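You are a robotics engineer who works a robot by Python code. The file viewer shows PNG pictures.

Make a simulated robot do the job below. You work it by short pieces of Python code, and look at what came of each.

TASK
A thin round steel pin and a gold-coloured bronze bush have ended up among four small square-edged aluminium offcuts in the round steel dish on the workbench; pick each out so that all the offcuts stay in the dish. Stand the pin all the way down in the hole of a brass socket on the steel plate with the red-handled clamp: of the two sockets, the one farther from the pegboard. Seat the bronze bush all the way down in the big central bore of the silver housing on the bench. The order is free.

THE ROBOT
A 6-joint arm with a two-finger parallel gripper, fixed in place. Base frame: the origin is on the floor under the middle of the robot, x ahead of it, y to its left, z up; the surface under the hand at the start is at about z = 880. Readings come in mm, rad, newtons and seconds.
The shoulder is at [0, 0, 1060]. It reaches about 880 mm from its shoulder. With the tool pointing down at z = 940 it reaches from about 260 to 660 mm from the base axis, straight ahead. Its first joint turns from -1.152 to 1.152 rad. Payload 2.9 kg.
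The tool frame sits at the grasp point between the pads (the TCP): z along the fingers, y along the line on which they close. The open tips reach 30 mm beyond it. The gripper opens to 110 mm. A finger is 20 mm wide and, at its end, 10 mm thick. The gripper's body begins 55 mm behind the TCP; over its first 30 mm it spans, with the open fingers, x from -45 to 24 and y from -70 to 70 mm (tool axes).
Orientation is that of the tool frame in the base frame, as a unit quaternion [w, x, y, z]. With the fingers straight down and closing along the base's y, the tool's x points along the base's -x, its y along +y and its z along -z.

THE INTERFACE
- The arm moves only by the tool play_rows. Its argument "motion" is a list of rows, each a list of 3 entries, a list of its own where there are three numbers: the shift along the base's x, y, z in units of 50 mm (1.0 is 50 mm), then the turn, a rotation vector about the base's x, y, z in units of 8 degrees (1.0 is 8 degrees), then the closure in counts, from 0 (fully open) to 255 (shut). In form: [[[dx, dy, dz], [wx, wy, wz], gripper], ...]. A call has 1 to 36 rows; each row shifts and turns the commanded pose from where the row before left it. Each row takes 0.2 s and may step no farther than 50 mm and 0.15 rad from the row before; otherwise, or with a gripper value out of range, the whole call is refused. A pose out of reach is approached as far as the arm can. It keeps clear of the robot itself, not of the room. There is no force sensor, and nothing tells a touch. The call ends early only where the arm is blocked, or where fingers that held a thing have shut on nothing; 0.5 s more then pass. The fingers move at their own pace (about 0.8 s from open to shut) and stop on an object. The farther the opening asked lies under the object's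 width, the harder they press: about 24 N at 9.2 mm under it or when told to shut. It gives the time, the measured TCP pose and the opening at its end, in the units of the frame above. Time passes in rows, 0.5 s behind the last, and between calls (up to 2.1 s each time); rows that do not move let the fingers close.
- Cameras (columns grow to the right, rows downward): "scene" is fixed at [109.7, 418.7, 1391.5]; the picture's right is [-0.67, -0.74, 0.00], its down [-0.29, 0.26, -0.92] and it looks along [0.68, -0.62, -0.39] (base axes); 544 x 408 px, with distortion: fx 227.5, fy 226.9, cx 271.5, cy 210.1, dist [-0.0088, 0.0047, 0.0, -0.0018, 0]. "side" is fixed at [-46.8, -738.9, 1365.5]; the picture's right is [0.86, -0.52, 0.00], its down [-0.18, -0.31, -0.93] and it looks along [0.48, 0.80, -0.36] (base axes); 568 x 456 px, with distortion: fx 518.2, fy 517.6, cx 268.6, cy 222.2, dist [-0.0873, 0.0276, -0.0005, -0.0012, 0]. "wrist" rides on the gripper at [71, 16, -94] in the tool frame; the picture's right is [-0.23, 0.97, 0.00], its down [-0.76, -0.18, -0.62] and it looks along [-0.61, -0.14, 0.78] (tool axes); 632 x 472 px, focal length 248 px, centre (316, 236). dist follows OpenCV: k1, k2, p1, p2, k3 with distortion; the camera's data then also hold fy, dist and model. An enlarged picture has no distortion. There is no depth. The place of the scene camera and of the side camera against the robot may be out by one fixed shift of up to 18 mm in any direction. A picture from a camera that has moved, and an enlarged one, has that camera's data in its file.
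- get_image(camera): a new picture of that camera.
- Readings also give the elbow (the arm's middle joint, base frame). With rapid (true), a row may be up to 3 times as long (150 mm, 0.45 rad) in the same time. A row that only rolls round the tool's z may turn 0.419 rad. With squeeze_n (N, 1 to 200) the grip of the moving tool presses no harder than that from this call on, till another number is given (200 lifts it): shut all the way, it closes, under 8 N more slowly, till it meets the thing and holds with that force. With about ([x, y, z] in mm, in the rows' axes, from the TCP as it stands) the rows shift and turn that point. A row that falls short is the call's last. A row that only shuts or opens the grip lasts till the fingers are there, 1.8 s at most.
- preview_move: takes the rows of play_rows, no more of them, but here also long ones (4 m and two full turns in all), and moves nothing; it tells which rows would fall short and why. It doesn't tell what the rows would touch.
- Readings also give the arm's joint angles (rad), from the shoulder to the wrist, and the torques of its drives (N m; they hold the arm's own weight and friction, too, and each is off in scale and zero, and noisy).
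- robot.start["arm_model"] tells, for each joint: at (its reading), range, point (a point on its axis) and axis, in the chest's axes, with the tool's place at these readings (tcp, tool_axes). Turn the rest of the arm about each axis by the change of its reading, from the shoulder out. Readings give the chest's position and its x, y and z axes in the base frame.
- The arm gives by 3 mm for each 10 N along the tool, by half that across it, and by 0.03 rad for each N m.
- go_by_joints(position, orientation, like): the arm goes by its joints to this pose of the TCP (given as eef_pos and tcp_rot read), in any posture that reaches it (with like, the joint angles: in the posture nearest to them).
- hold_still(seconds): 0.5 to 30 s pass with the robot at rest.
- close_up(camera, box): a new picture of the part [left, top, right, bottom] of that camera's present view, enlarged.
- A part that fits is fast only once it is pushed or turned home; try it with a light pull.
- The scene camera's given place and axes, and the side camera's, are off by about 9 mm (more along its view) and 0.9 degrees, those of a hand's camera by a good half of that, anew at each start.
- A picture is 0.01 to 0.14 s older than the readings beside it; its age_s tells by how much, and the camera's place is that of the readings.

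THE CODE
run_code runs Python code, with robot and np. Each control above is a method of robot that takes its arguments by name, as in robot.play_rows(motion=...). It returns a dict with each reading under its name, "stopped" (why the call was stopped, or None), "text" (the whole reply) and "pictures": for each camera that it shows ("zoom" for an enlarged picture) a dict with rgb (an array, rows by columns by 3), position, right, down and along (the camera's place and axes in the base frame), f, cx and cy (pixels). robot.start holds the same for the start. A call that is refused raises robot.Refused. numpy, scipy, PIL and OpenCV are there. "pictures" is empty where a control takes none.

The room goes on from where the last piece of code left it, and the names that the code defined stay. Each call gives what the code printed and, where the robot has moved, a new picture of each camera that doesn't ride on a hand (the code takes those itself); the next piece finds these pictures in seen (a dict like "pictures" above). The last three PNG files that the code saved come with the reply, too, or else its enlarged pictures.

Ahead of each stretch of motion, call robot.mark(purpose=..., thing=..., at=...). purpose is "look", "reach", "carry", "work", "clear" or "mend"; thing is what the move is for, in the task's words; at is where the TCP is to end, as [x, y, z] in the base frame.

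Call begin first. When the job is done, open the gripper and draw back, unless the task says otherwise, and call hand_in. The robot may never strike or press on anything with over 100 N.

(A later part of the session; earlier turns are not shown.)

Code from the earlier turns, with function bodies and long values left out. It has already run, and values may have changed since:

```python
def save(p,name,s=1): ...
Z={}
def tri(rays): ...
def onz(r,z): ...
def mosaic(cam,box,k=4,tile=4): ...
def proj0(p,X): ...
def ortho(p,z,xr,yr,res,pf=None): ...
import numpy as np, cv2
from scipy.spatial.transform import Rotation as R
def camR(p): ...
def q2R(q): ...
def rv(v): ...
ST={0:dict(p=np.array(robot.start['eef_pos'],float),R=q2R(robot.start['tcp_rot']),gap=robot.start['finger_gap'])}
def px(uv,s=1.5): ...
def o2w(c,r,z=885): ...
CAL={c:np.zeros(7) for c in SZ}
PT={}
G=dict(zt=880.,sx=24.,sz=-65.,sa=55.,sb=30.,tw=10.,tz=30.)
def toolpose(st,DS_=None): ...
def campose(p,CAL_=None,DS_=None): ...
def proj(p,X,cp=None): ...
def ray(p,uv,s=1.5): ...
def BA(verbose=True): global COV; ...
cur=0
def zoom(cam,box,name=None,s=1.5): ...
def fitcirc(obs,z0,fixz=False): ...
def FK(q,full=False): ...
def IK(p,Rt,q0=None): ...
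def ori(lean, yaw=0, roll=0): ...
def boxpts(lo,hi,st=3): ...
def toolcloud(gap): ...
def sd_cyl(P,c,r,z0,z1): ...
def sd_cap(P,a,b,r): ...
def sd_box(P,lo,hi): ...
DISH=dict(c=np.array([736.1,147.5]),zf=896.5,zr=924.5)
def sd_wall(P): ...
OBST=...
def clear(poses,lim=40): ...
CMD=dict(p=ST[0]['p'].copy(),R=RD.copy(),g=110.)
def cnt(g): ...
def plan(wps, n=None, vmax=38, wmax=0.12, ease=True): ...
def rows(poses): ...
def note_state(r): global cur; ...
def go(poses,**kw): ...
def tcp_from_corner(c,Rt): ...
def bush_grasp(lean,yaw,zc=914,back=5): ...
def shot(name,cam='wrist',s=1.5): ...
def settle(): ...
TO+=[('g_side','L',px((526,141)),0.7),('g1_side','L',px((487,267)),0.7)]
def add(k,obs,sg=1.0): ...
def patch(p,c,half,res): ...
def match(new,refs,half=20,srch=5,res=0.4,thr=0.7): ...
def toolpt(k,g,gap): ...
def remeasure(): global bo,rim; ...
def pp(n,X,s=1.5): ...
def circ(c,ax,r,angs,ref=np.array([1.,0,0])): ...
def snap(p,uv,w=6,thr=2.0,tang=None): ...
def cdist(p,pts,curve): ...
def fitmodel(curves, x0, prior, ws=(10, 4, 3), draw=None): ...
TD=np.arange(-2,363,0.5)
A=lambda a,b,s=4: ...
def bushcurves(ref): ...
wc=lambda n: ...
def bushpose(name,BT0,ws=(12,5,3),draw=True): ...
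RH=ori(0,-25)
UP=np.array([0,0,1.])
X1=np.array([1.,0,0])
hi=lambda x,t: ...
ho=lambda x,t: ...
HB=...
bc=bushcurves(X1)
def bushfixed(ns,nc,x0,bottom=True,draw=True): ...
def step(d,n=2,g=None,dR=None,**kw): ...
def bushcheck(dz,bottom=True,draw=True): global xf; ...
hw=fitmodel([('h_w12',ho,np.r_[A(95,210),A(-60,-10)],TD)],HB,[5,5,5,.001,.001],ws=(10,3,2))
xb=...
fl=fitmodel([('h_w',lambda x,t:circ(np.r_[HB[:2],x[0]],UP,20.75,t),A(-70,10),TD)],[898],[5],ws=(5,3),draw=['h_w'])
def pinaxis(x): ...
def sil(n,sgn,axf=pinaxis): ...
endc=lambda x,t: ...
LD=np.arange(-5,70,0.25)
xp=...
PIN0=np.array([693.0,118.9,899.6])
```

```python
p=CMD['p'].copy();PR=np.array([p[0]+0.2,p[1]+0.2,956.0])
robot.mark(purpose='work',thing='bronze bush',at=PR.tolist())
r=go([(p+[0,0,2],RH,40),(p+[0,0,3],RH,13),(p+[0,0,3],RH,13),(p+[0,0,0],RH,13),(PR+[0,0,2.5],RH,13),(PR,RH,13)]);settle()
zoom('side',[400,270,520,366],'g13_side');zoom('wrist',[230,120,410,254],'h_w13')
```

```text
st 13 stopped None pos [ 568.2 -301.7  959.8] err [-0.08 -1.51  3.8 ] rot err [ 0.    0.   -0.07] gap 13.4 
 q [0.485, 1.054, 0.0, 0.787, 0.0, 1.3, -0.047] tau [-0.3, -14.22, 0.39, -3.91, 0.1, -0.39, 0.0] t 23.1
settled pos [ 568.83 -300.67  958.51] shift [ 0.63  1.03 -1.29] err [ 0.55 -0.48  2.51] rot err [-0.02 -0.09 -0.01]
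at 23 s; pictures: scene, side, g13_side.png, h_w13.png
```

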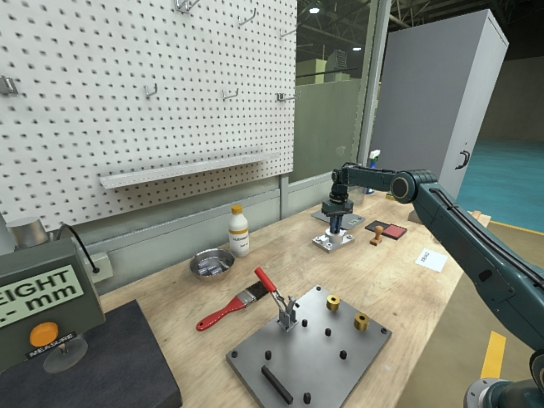

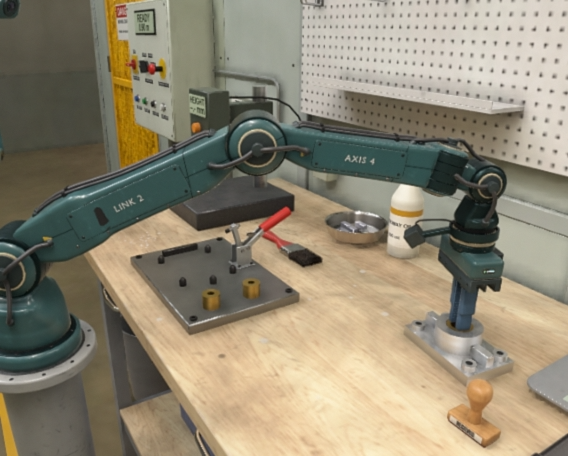

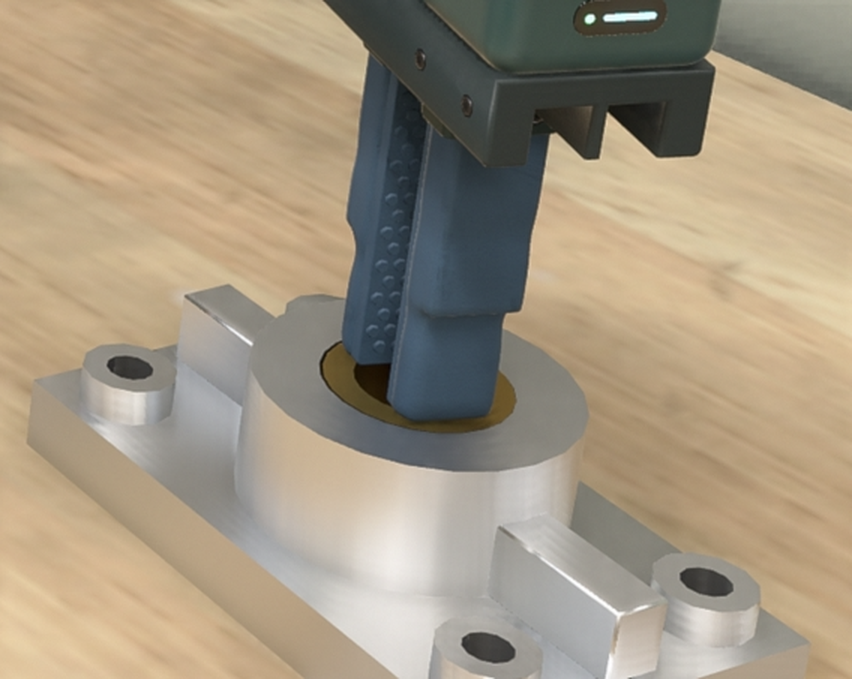

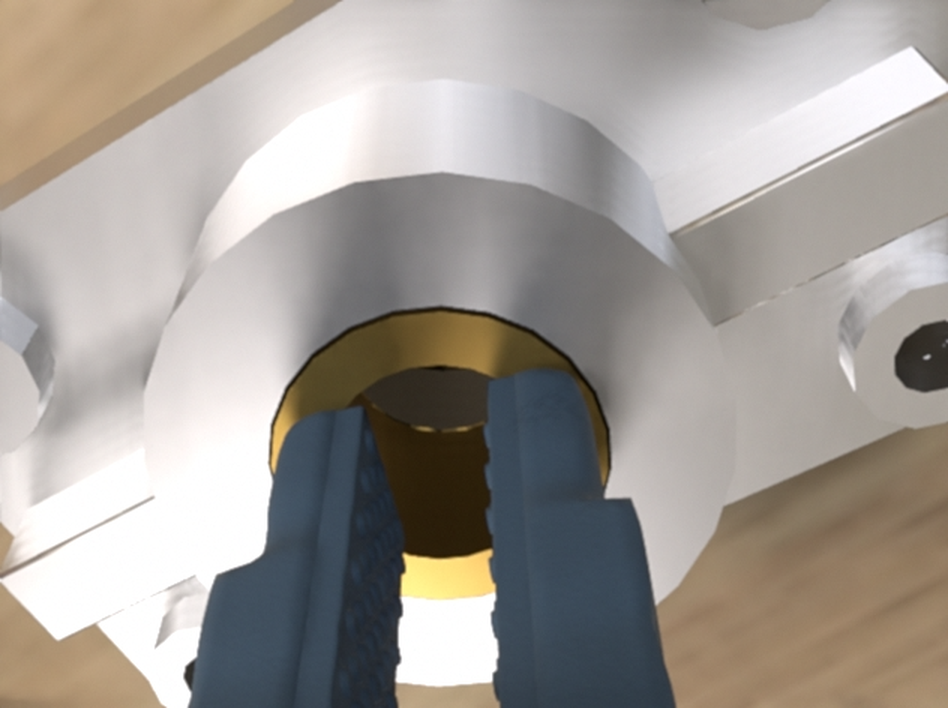

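```python
p=CMD['p'].copy()
robot.mark(purpose='clear',thing='bronze bush',at=(p+[1,8,40]).tolist())
r=go([(p+[0,0,7],RH,13),(p+[0,1,22],RH,17.3),(p+[1,8,40],RH,17.3)]);settle()
zoom('side',[415,295,505,367],'g14_side')
RP=ori(22,0);GP_=tcp_from_corner([713,118.1,894.2],RP)
HP=GP_+[0,0,17]
ps=plan([([615,-90,1025],ori(10,-12),17.3),([690,105,1005],ori(21,-1),17.3),(HP+[-1,0,22],RP,17.3),(HP,RP,17.3)],vmax=36);print(len(ps),clear(ps,30))
for a,b,g in ps[-6:]: print(a)
pv=robot.preview_move(motion=rows(ps))['text'];print(pv)
```

```text
st 14 stopped None pos [ 570.4 -293.8  997.5] err [ 1.12 -1.61  1.5 ] rot err [-0.02 -0.11 -0.07] gap 17.2 
 q [0.475, 1.018, 0.0, 0.744, 0.002, 1.379, -0.038] tau [-0.44, -18.1, 0.4, -6.21, 0.02, 0.12, 0.06] t 24.1
settled pos [ 570.21 -292.29  995.87] shift [-0.19  1.51 -1.63] err [ 0.93 -0.1  -0.13] rot err [-0.14 -0.16 -0.04]
15 {('f+', 'floor'): 17.8, ('f+', 'o3'): 13.5, ('f+', 'o4'): 6.1, ('f+', 'pin'): 8.0, ('f-', 'wall'): 9.9, ('f-', 'floor'): 17.8, ('f-', 'o4'): 29.7, ('f-', 'pin'): 9.0, ('body', 'bottle'): 11.8}
[ 656.49   42.28 1018.45]
[ 670.37   74.8  1013.8 ]
[ 684.56   98.79 1007.72]
[701.26 113.41 990.34]
[710.56 118.1  957.4 ]
[711.03 118.1  942.76]
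every row is in reach
at 24 s; pictures: scene, side, g14_side.png
```

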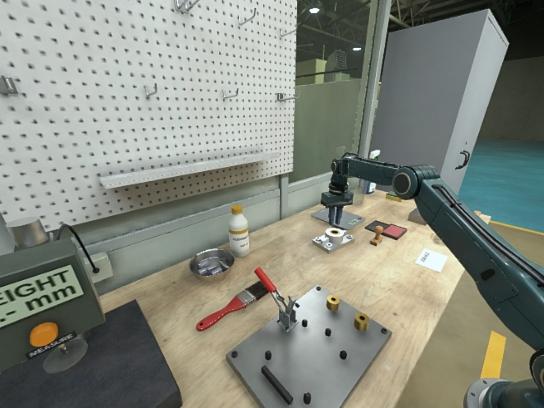

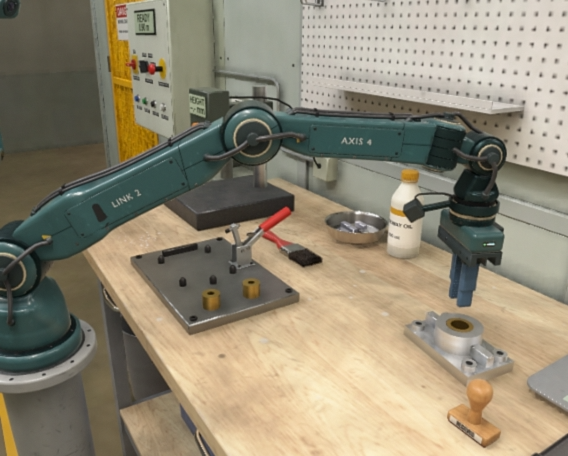

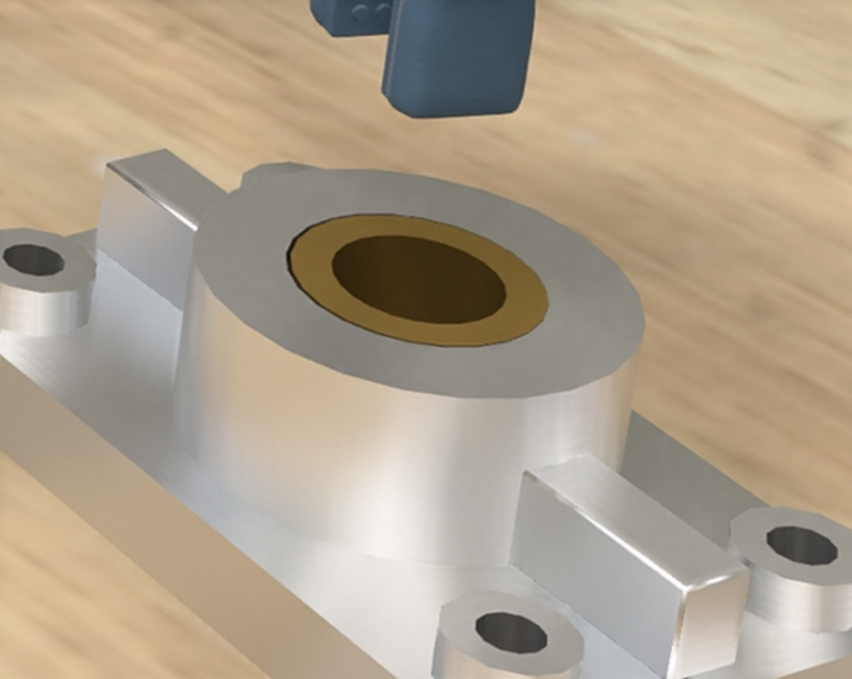

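```python
ps=ps[:-2]+[(np.array([708.5,117.8,966.]),RP,17.3),(HP+[0,0,7],RP,17.3),(HP,RP,17.3)]
robot.mark(purpose='reach',thing='steel pin',at=GP_.tolist())
r=go(ps);settle()
zoom('wrist',[220,100,420,250],'p_w15');zoom('side',[315,185,395,249],'g15_side');zoom('scene',[190,235,250,280],'g15_scene')
```

```text
st 15 stopped None pos [710.3 118.9 943.1] err [-0.73  0.8   0.34] rot err [-0.07  0.1  -0.25] gap 17.2 
 q [-0.195, 1.107, 0.0, 0.782, 0.117, 0.876, 0.096] tau [0.4, -19.15, 0.4, -6.01, -0.01, -0.4, 0.04] t 27.7
settled pos [710.15 120.91 941.86] shift [-0.15  2.01 -1.24] err [-0.88  2.81 -0.91] rot err [-0.05 -0.05 -0.11]
at 28 s; pictures: scene, side, p_w15.png, g15_side.png, g15_scene.png
```

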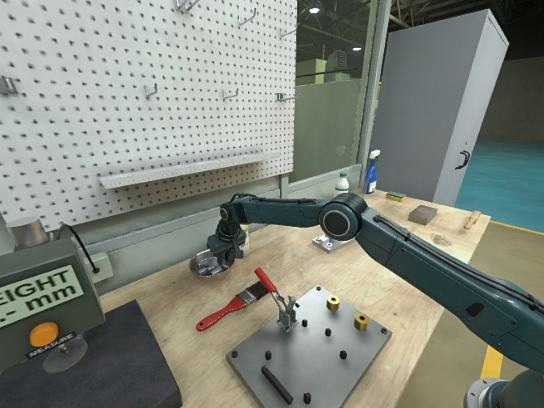

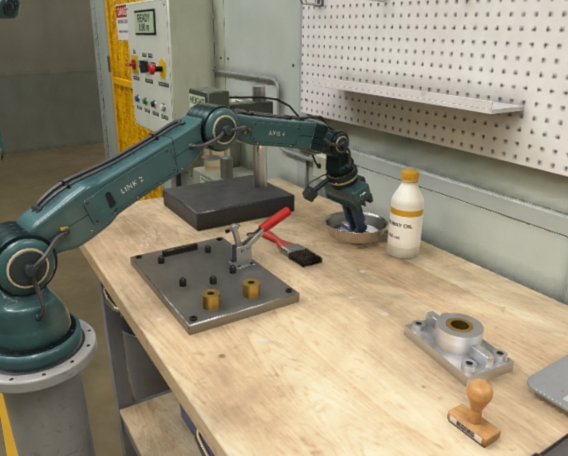

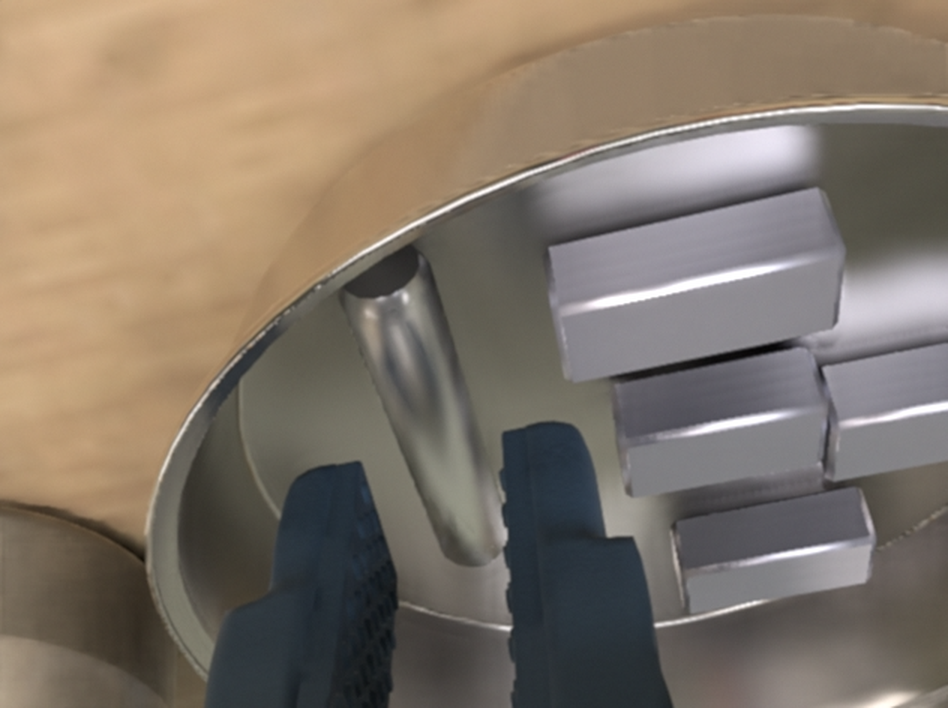

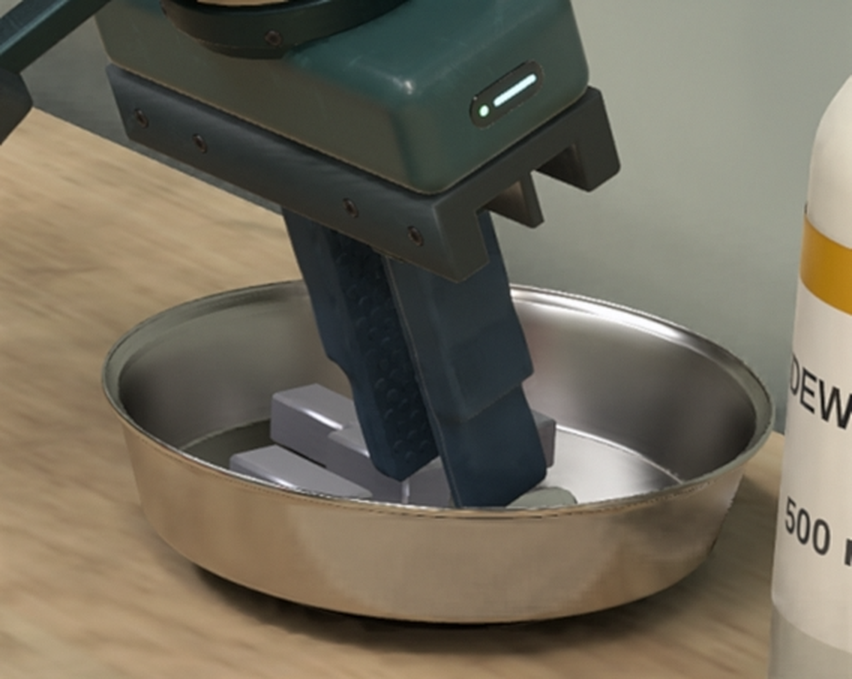

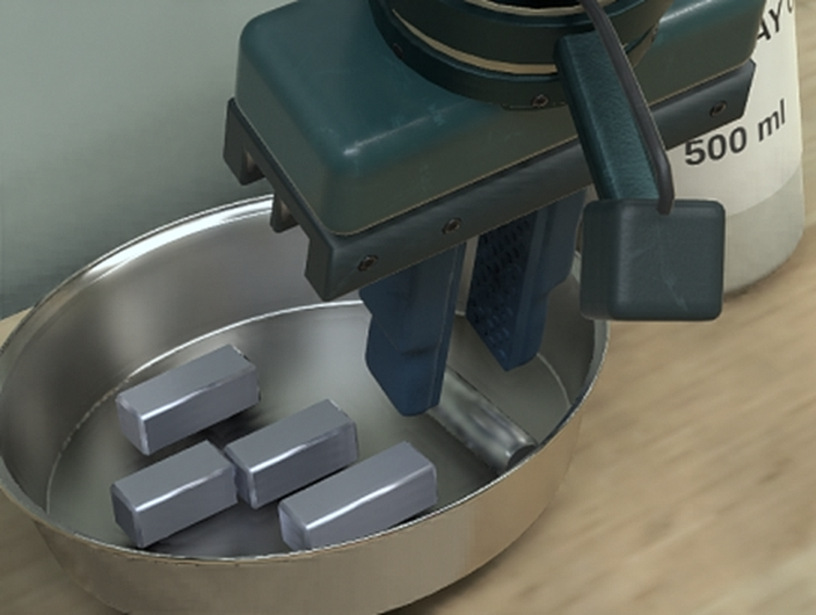

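```python
for k,uv,s in [('o4a',(571,382),2),('o4b',(836,327),3),('o3a',(631,497),2),('o1a',(869,582),3)]: print(k,pp('p_w15',PT[k]));add(k,[('p_w15',uv,1.5)],s)
for k,uv in [('L',(484,111)),('s+a',(140,118)),('s+b',(200,142)),('s-b',(350,208)),('s-a',(415,236))]: TO.append(('g15_side',k,px(uv),0.7))
for k,uv in [('s+a',(367,263)),('s+b',(451,226)),('s-a',(718,108))]: TO.append(('g15_scene',k,px(uv),0.7))
SP=np.array([.8,.8,.8,.002,.002,.002]);BA(False);t,Rt=toolpose(cur);print('tool',t,t-CMD['p'],'corner',t+Rt@[10,0,30],np.degrees(R.from_matrix(Rt@RP.T).as_rotvec()));print(PT['o4a'],PT['o3a'],G['zt'])
for z in [899.5]: print([onz(ray('p_w15',uv),z) for uv in [(342,306),(430,272),(444,553),(490,470),(388,420),(460,370)]])
remeasure()
print('o4 bottom edge',[ (lambda o,d:o+d*(700.3-o[0])/d[0])(*ray(n,uv)) for n,uv in [('p_w15',(680,217)),('d_w2',(300,53)),('pin_w1',(570,48)),('p_w15',(700,282)),('d_w2',(400,100)),('pin_w1',(700,95))]])
```

```text
o4a [560.15 393.94]
o4b [824.52 339.82]
o3a [622.21 507.53]
o1a [857.11 588.73]
tool [710.97 119.93 942.44] [-0.06  1.83 -0.32] corner [712.95 119.9  910.88] [-0.05 -0.01 -0.13]
[712.59 139.21 905.77] [740.72 144.82 905.48] 879.8337588530536
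[array([697.44, 113.03, 899.5 ]), array([695.18, 124.86, 899.5 ]), array([754.69, 113.47, 899.5 ]), array([735.32, 124.89, 899.5 ]), array([719.79, 113.06, 899.5 ]), array([712.9 , 124.91, 899.5 ])]
bush outer (array([772.92, 129.91, 925.75,  20.22]), 0.24)
rim (array([740.77, 150.66, 920.98,  75.53]), 0.81)
floor (array([738.64, 151.34, 893.51,  63.09]), 0.21)
pin near end (array([692.55, 119.11, 900.25]), [0.3, 0.3])
o4 bottom edge [array([700.3 , 156.01, 893.94]), array([700.3 , 148.4 , 893.88]), array([700.3 , 145.82, 894.11]), array([700.3 , 156.37, 905.43]), array([700.3 , 158.55, 905.53]), array([700.3 , 155.81, 905.31])]
at 28 s; pictures: none, as the robot has not moved
```

```python
PIN0=np.array([692.9,119.0,899.6])
p=CMD['p'].copy()
r=go([(p+[0,-1.1,-3.5],RP,17.3),(p+[0,-1.1,-9],RP,17.3),(p+[0,-1.1,-13.5],RP,17.3),(p+[0,-1.1,-16.4],RP,17.3)]);settle()
zoom('wrist',[220,100,420,250],'p_w16');zoom('side',[315,185,395,249],'g16_side');zoom('scene',[190,235,250,280],'g16_scene')
```

```text
st 16 stopped None pos [711.6 118.3 926.5] err [0.57 1.3  0.14] rot err [-0.07  0.1  -0.25] gap 17.2 
 q [-0.195, 1.124, 0.0, 0.794, 0.112, 0.845, 0.099] tau [-0.26, -18.87, 0.44, -6.02, 0.06, -0.38, 0.05] t 28.9
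settled pos [711.84 118.71 926.84] shift [0.24 0.41 0.34] err [0.81 1.71 0.48] rot err [-0.09  0.07 -0.03]
at 29 s; pictures: scene, side, p_w16.png, g16_side.png, g16_scene.png
```

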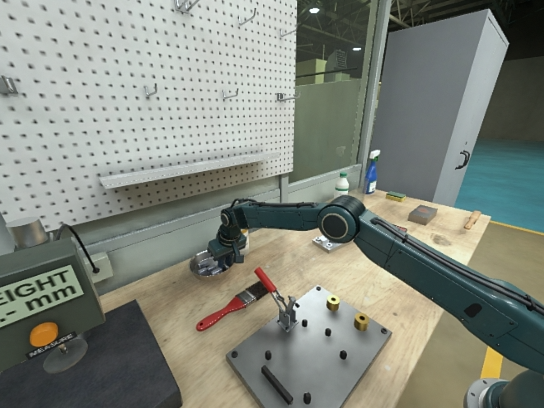

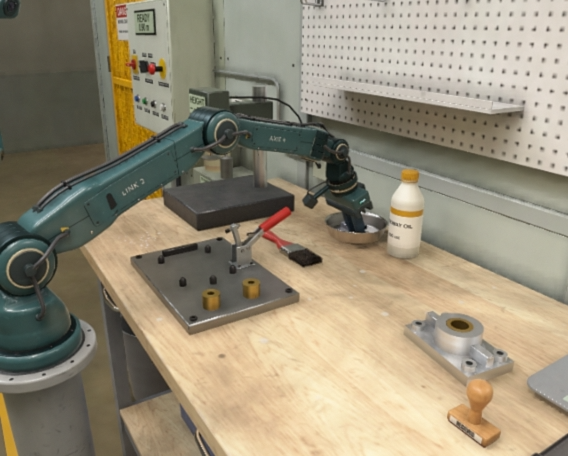

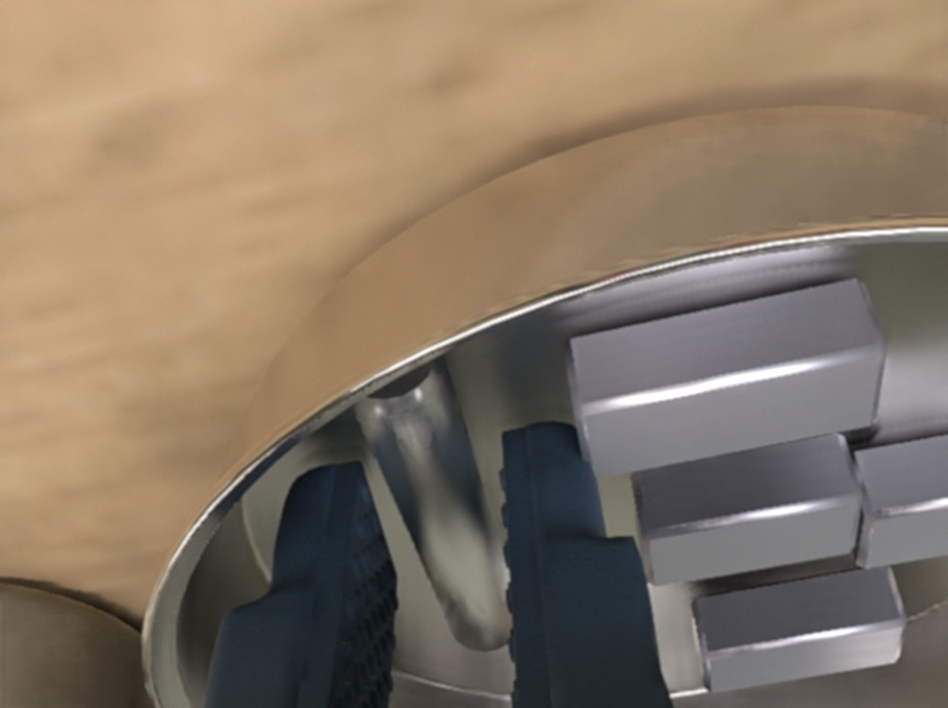

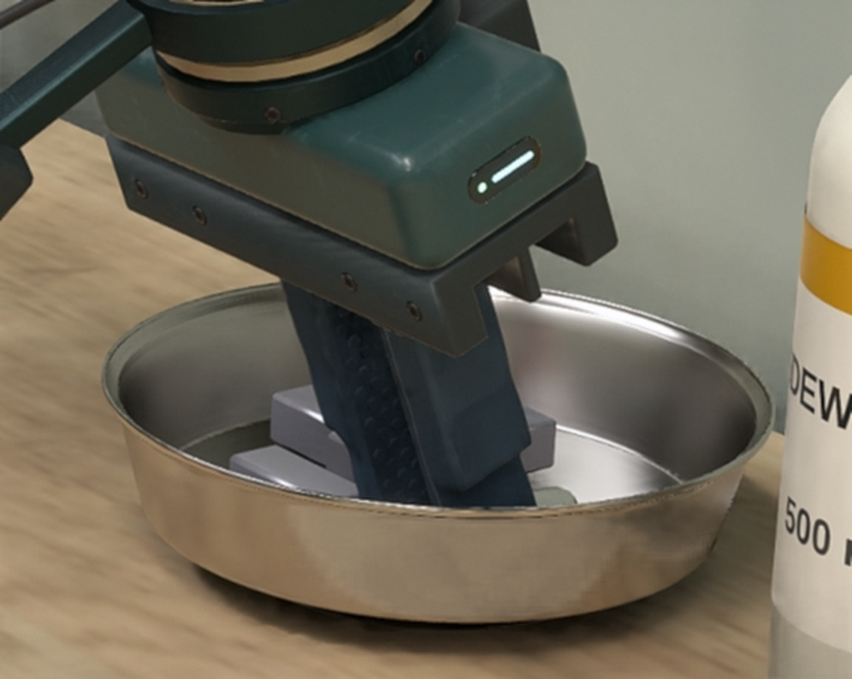

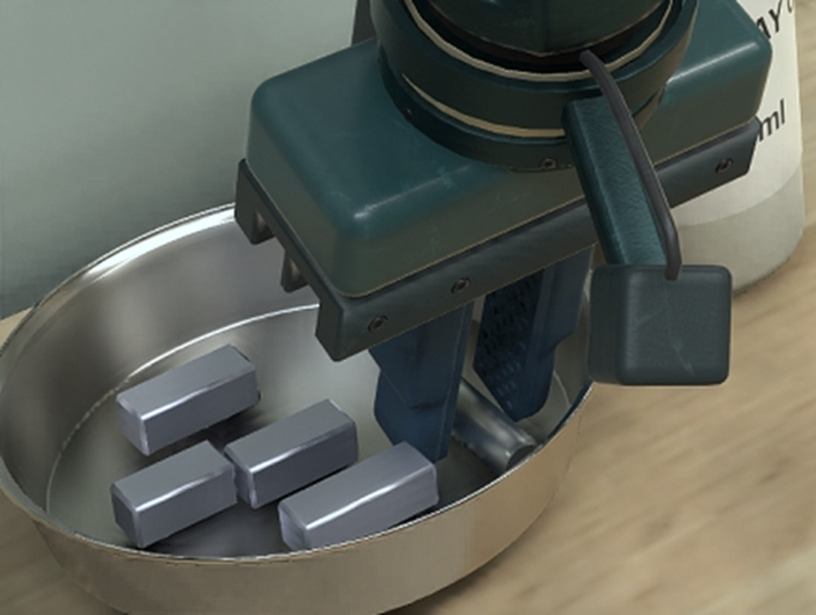

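```python
for k,uv,s in [('o4a',(597,479),2),('o4b',(875,422),3),('o3a',(655,585),2),('o1a',(899,660),3)]: add(k,[('p_w16',uv,1.5)],s)
for k,uv in [('L',(482.5,187.5)),('s+a',(140,189)),('s+b',(199,214)),('s-b',(349,282)),('s-a',(414,311))]: TO.append(('g16_side',k,px(uv),0.7))
for k,uv in [('s+a',(377,324)),('s+b',(461,286)),('s-a',(725,166))]: TO.append(('g16_scene',k,px(uv),0.7))
BA(False);t,Rt=toolpose(cur);print('tool',t,t-CMD['p'],'corner',t+Rt@[10,0,30],np.degrees(R.from_matrix(Rt@RP.T).as_rotvec()));print(PT['o4a'],PT['o3a'],G['zt'])
```

```text
tool [711.21 119.04 926.44] [0.18 2.04 0.08] corner [713.16 118.97 894.88] [-0.11  0.04 -0.1 ]
[712.39 139.31 906.17] [740.85 144.79 905.51] 879.882226322709
at 29 s; pictures: none, as the robot has not moved
```

```python
p=CMD['p'].copy()
r=go([(p+[0,0,-0.8],RP,17.3),(p+[0,0,-0.8],RP,0)]);settle()
zoom('wrist',[255,150,375,240],'p_w17')
```

```text
st 17 stopped None pos [710.3 117.4 925.8] err [-0.73  0.4   0.24] rot err [-0.07  0.1  -0.25] gap 10.6 
 q [-0.194, 1.122, 0.0, 0.803, 0.11, 0.838, 0.101] tau [-0.13, -18.23, 0.38, -6.35, 0.18, -0.26, 0.02] t 29.7
settled pos [710.7  118.13 925.94] shift [0.4  0.73 0.14] err [-0.33  1.13  0.38] rot err [-0.08  0.02 -0.03]
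at 30 s; pictures: scene, side, p_w17.png
```

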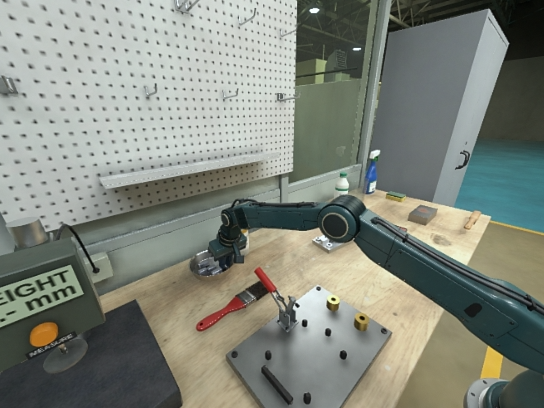

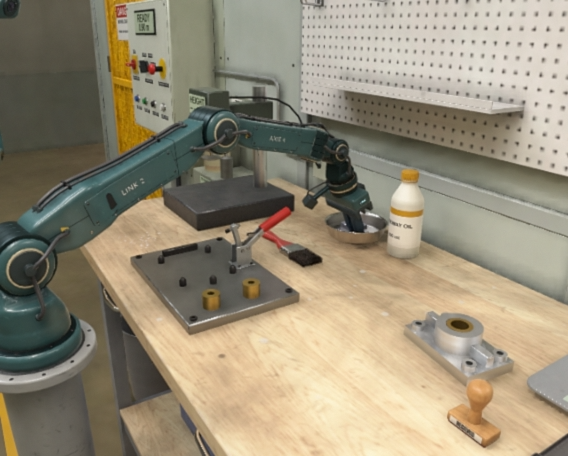

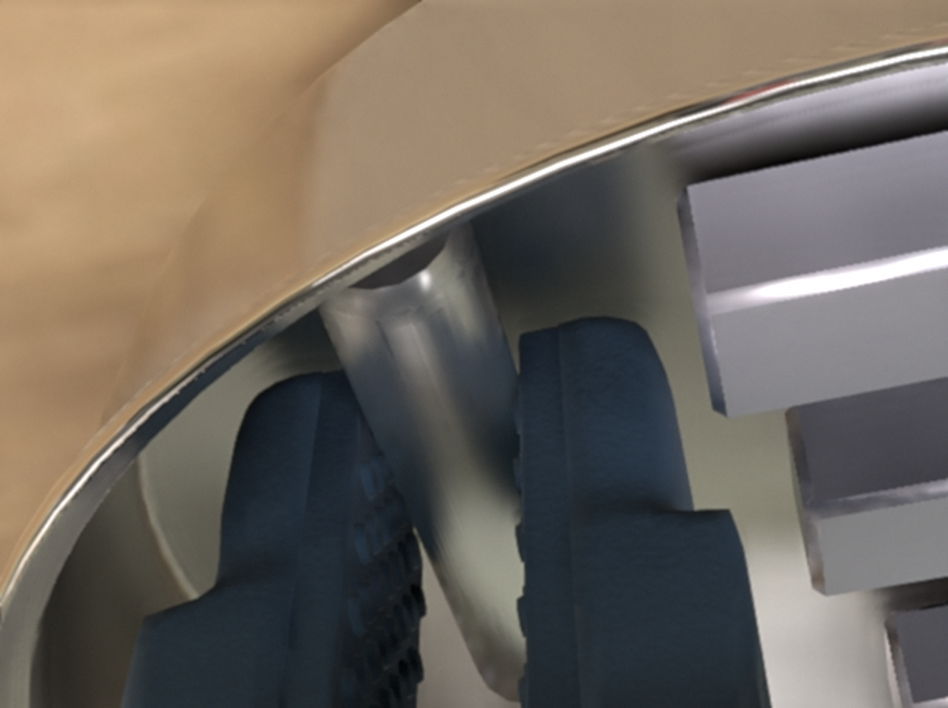

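```python
t,Rt=toolpose(cur);PN=Rt.T@(PIN0-t);PN[1]=0;PA=RP.T@X1;print(PN,PA)
RS=ori(-68,-85);SOCK=PT['sockA'].copy()
END=SOCK+[0,0,-18]-RS@(PN+60*PA);print(END)
robot.mark(purpose='carry',thing='steel pin',at=END.tolist())
p=CMD['p'].copy()
r=go([(p+[0.3,0,d],RP,0) for d in (2,7,15,26,37,45)]);settle()
zoom('wrist',[255,150,375,240],'p_w18');zoom('side',[325,190,390,242],'g18_side');zoom('scene',[195,232,245,270],'g18_scene')
```

```text
[26.37  0.   17.76] [-0.93  0.    0.37]
[292.46 -25.97 949.14]
st 18 stopped None pos [710.3 115.8 969.6] err [-1.03 -1.2  -0.96] rot err [-0.09  0.1  -0.13] gap 10.6 
 q [-0.194, 1.079, 0.0, 0.749, 0.124, 0.934, 0.082] tau [0.07, -19.1, 0.42, -6.31, 0.03, -0.41, 0.04] t 31.4
settled pos [712.69 117.59 970.03] shift [2.39 1.79 0.43] err [ 1.36  0.59 -0.53] rot err [ 0.    0.01 -0.1 ]
at 31 s; pictures: scene, side, p_w18.png, g18_side.png, g18_scene.png
```

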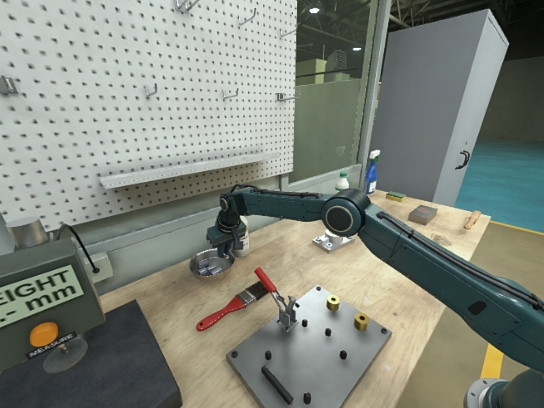

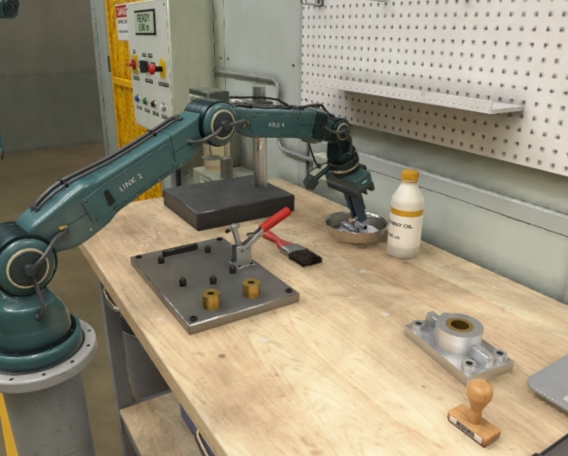

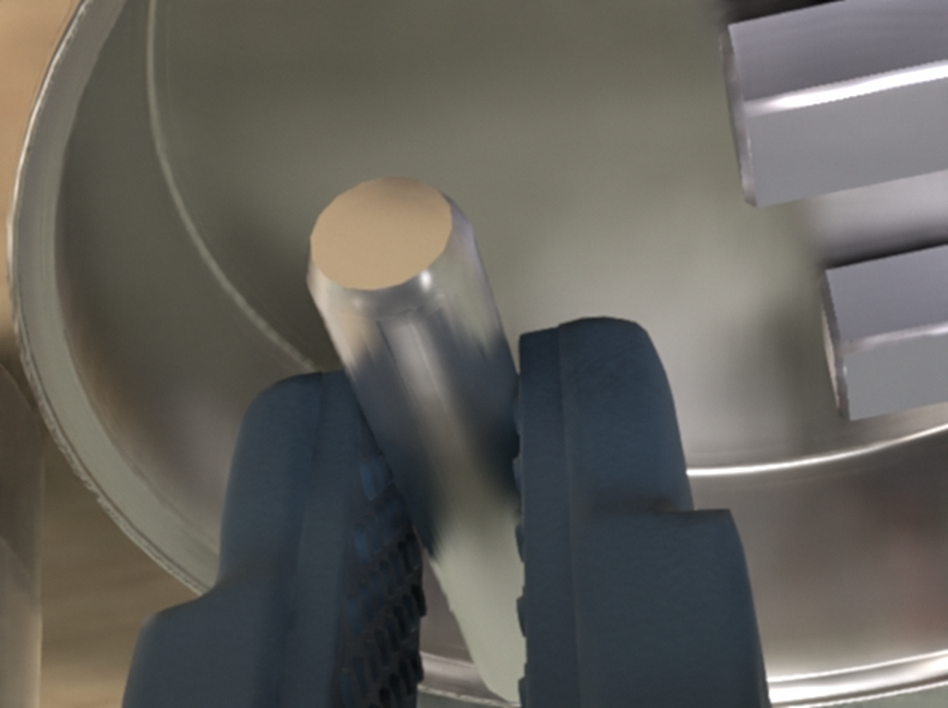

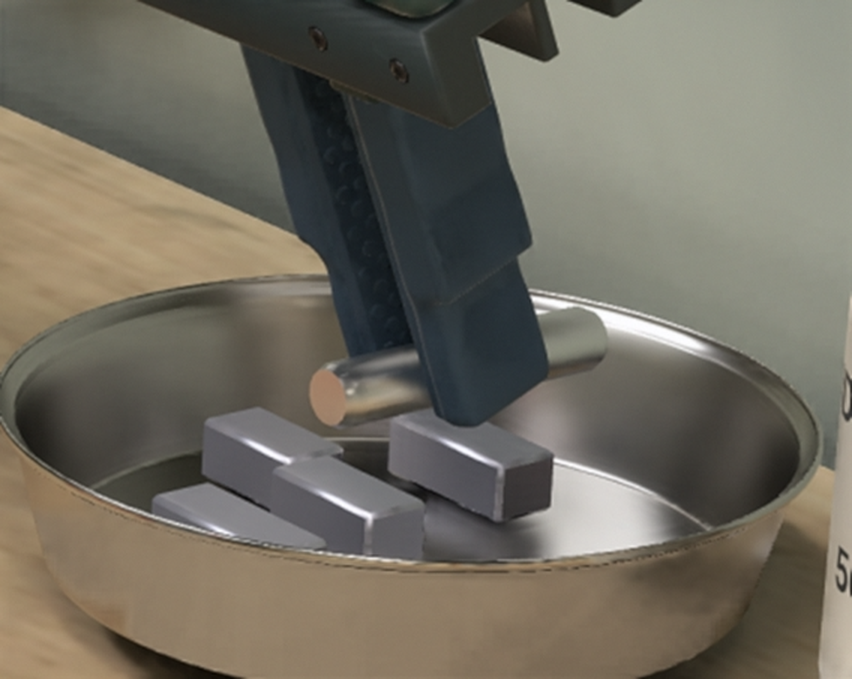

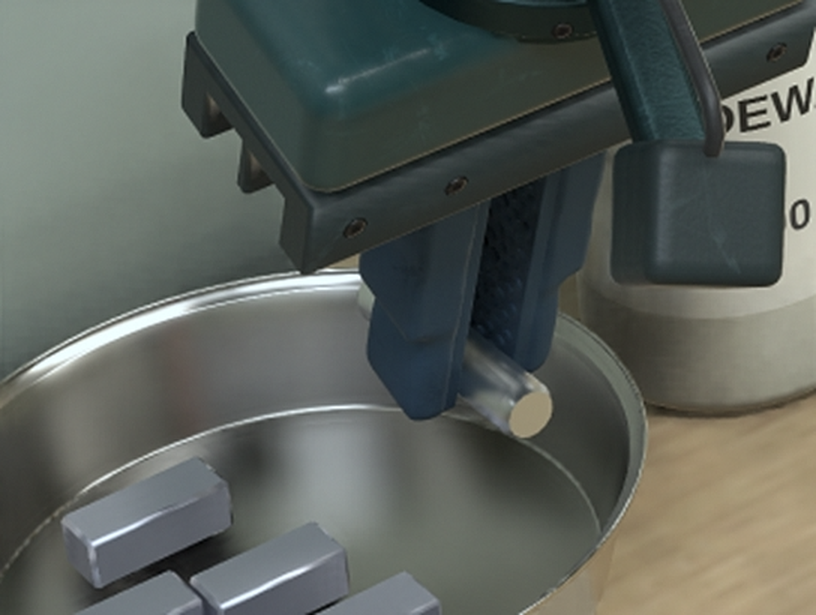

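```python
pe=tri([ray('g18_side',(327,397.5)),ray('g18_scene',(531,415))]);print(pe)
for k,uv in [('s-b',(318,39)),('s-a',(399,71))]: TO.append(('g18_side',k,px(uv),0.7))
for k,uv in [('s+a',(355,228)),('s+b',(457,186)),('s-a',(777,50))]: TO.append(('g18_scene',k,px(uv),0.7))
add('pin18',[('g18_side',(327,397.5),1.5),('g18_scene',(531,415),1.5),('p_w18',(381,232.5),1.5)],0.7)
BA(False);t,Rt=toolpose(cur);PN=Rt.T@(PT['pin18']-t);print('PN',PN,t-CMD['p'],PT['sockA'])
SOCK=PT['sockA'].copy()
RS=ori(-68,-78);HS=SOCK+[0,0,9]-RS@(PN+60*PA)
ps=plan([([672,92,1000],ori(17,-7),0),([560,-50,1010],ori(-5,-38),0),([400,-85,1015],ori(-42,-70),0),(HS+[25,-22,14],ori(-63,-78),0),(HS,RS,0)],vmax=25,wmax=0.085)
print(len(ps),clear(ps,45))
PC=PN+np.outer(np.arange(0,61,4),PA);print({n:round(min(f(PC@b.T+a).min() for a,b,g in ps)-6,1) for n,f in OBST.items()})
q=ST[cur]['q']
for a,b,g in ps: q,e=IK(a,b,q);print(a,q,round(e,1),FK(q,True)[2][4],FK(q,True)[2][5])
print(robot.preview_move(motion=rows(ps+[(HS-[0,0,30],RS,0)]))['text'])
```

```text
(array([693.23, 117.63, 943.78]), [0.1, 0.1])
PN [26.13  0.   17.28] [-0.01  0.58 -0.9 ] [290.28   0.39 924.95]
28 {('f+', 'wall'): 33.0, ('f+', 'o4'): 43.0, ('f+', 'pin'): 39.9, ('f+', 'sockA'): 30.7, ('f-', 'wall'): 28.1, ('f-', 'pin'): 40.3, ('f-', 'sockA'): 30.7, ('body', 'bottle'): 21.2}
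{'bottle': np.float64(47.6), 'handle': np.float64(91.3), 'clamparm': np.float64(136.6), 'wall': np.float64(24.8), 'floor': np.float64(51.3), 'table': np.float64(47.9), 'o1': np.float64(56.7), 'o2': np.float64(69.7), 'o3': np.float64(49.6), 'o4': np.float64(46.5), 'pin': np.float64(39.5), 'sockA': np.float64(2.9), 'sockB': np.float64(40.5), 'housing': np.float64(184.7), 'shelf': np.float64(240.7)}
[704.07 113.09 977.09] [-0.19  1.05  0.    0.79  0.13  0.94  0.09] 0.0 [ 573.06  111.24 1180.22] [ 631.56  114.57 1164.55]
[688.   103.58 991.42] [-0.19  0.99  0.    0.85  0.15  0.97  0.12] 0.0 [ 563.64  106.03 1197.38] [ 622.08  108.01 1181.25]
[ 671.3    91.41 1000.12] [-0.17  0.94  0.    0.92  0.16  0.99  0.15] 0.0 [ 555.1    98.16 1209.41] [ 613.34   98.69 1192.44]
[ 655.95   75.67 1002.52] [-0.16  0.9   0.    0.98  0.16  1.02  0.2 ] 0.0 [ 548.8    85.87 1215.35] [ 606.66   85.05 1197.16]
[ 641.44   56.19 1004.42] [-0.13  0.87  0.    1.03  0.15  1.05  0.24] 0.0 [ 543.8    68.46 1220.33] [ 601.3    66.44 1201.1 ]
[ 627.54   34.56 1005.9 ] [-0.09  0.85  0.    1.07  0.13  1.08  0.29] 0.0 [ 539.69   47.33 1224.39] [ 596.85   44.34 1204.3 ]
[ 614.     12.35 1007.05] [-0.04  0.83  0.    1.1   0.1   1.11  0.35] 0.0 [ 536.     23.9  1227.57] [ 592.87   20.31 1206.78]
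[ 600.58   -8.84 1007.95] [0.   0.81 0.   1.12 0.06 1.15 0.42] 0.0 [ 532.27   -0.4  1229.94] [ 588.92   -4.04 1208.56]
[ 587.03  -27.44 1008.7 ] [0.05 0.8  0.   1.14 0.   1.19 0.49] 0.0 [ 528.08  -24.15 1231.59] [ 584.57  -27.03 1209.68]
[ 573.13  -41.86 1009.38] [ 0.09  0.78  0.    1.17 -0.07  1.22  0.58] 0.0 [ 523.08  -45.91 1232.63] [ 579.44  -46.92 1210.21]
[ 558.63  -50.55 1010.07] [ 0.12  0.77  0.    1.19 -0.15  1.25  0.69] 0.0 [ 517.06  -64.22 1233.14] [ 573.17  -61.96 1210.21]
[ 543.69  -56.28 1010.79] [ 0.16  0.76  0.    1.22 -0.27  1.28  0.82] 0.0 [ 510.16  -82.43 1232.88] [ 565.75  -75.33 1209.66]
[ 528.54  -61.65 1011.5 ] [ 0.2   0.75  0.    1.25 -0.41  1.29  0.97] 0.0 [ 502.66 -103.27 1231.37] [ 557.2   -89.89 1208.43]
[ 513.2   -66.6  1012.18] [ 0.25  0.74  0.    1.27 -0.58  1.3   1.15] 0.0 [ 494.69 -125.97 1228.24] [ 547.4  -105.35 1206.42]
[ 497.68  -71.08 1012.82] [ 0.3   0.74  0.    1.29 -0.75  1.3   1.33] 0.0 [ 486.26 -149.34 1223.37] [ 536.3  -121.37 1203.56]
[ 482.    -75.03 1013.41] [ 0.35  0.75  0.    1.31 -0.92  1.29  1.5 ] 0.0 [ 477.   -172.01 1216.98] [ 523.91 -137.62 1199.77]
[ 466.18  -78.4  1013.93] [ 0.39  0.75  0.    1.34 -1.06  1.27  1.65] 0.0 [ 466.35 -192.93 1209.55] [ 510.29 -153.73 1194.99]
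[ 450.22  -81.14 1014.36] [ 0.44  0.75  0.    1.38 -1.18  1.24  1.75] 0.0 [ 453.93 -211.7  1201.42] [ 495.6  -169.35 1189.18]
[ 434.15  -83.18 1014.7 ] [ 0.48  0.75  0.    1.42 -1.26  1.21  1.83] 0.0 [ 439.9  -228.43 1192.59] [ 480.07 -184.16 1182.32]
[ 417.97  -84.49 1014.91] [ 0.52  0.74  0.    1.47 -1.33  1.17  1.88] 0.0 [ 424.7  -243.28 1182.93] [ 463.98 -197.85 1174.39]
[ 401.71  -85.   1015.  ] [ 0.56  0.74  0.    1.52 -1.39  1.15  1.9 ] 0.0 [ 408.94 -256.33 1172.23] [ 447.7  -210.18 1165.38]
[ 385.25  -82.92 1013.64] [ 0.6   0.74  0.    1.58 -1.43  1.11  1.9 ] 0.0 [ 391.86 -266.21 1159.18] [ 430.69 -219.95 1153.49]
[ 368.49  -76.51 1009.45] [ 0.63  0.74  0.    1.66 -1.44  1.07  1.87] 0.0 [ 372.45 -271.18 1142.71] [ 412.1  -225.63 1136.97]
[ 351.55  -67.11 1003.32] [ 0.66  0.75  0.    1.76 -1.43  1.03  1.81] 0.0 [ 351.96 -271.83 1124.19] [ 392.63 -227.32 1117.54]
[334.56 -56.12 996.18] [ 0.68  0.76  0.    1.85 -1.41  1.    1.75] 0.0 [ 331.63 -268.96 1105.39] [ 373.17 -225.52 1097.24]
[317.63 -44.76 988.85] [ 0.7   0.77  0.    1.94 -1.39  0.98  1.68] 0.0 [ 312.67 -263.49 1088.24] [ 354.74 -220.98 1078.13]
[302.41 -31.46 980.38] [ 0.71  0.78  0.    2.01 -1.35  0.96  1.6 ] 0.0 [ 298.55 -254.23 1072.42] [ 340.38 -212.13 1059.86]
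[295.64 -24.86 976.19] [ 0.71  0.79  0.    2.05 -1.33  0.95  1.56] 0.0 [ 292.9  -249.19 1065.31] [ 334.39 -207.15 1051.49]
every row is in reach
at 31 s; pictures: scene, side
```

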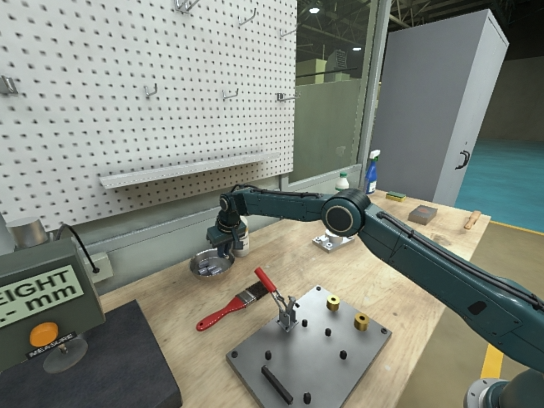

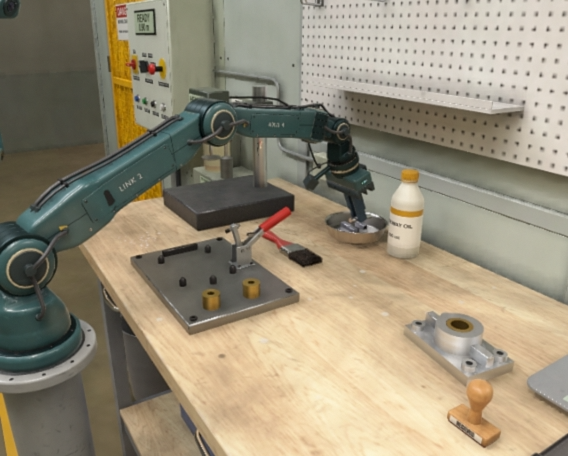

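```python
OBST.pop('pin')
ps=plan([([672,92,1000],ori(17,-7),0),([560,-50,1005],ori(-5,-38),0),([400,-85,1005],ori(-39,-70),0),(HS+[25,-22,14],ori(-61,-78),0),(HS,RS,0)],vmax=25,wmax=0.085)
pv=robot.preview_move(motion=rows(ps))['text'];print(len(ps),pv,clear(ps,40),{n:round(min(f(PC@b.T+a).min() for a,b,g in ps),1) for n,f in OBST.items() if 'sock' in n})
if pv.startswith('every'):
    robot.mark(purpose='carry',thing='steel pin',at=(HS-[0,0,27]).tolist())
    r=go(ps);settle()
    zoom('wrist',[255,165,385,262],'p_w19');zoom('side',[170,245,260,317],'g19_side');zoom('scene',[325,275,409,338],'g19_scene')
```

```text
27 every row is in reach {('f+', 'wall'): 33.1, ('f+', 'sockA'): 30.7, ('f-', 'wall'): 28.3, ('f-', 'sockA'): 30.7, ('body', 'bottle'): 21.5} {'sockA': np.float64(8.9), 'sockB': np.float64(46.0)}
st 19 stopped None pos [296.6 -23.4 976.1] err [ 0.96  1.46 -0.09] rot err [ 0.11 -0.05 -0.3 ] gap 10.6 
 q [0.703, 0.792, 0.0, 2.049, -1.33, 0.942, 1.557] tau [-0.62, -12.48, 0.4, -1.37, -1.28, 0.05, 0.0] t 37.1
settled pos [296.56 -23.97 973.99] shift [-0.04 -0.57 -2.11] err [ 0.92  0.89 -2.2 ] rot err [ 0.09 -0.13 -0.31]
at 37 s; pictures: scene, side, p_w19.png, g19_side.png, g19_scene.png
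```

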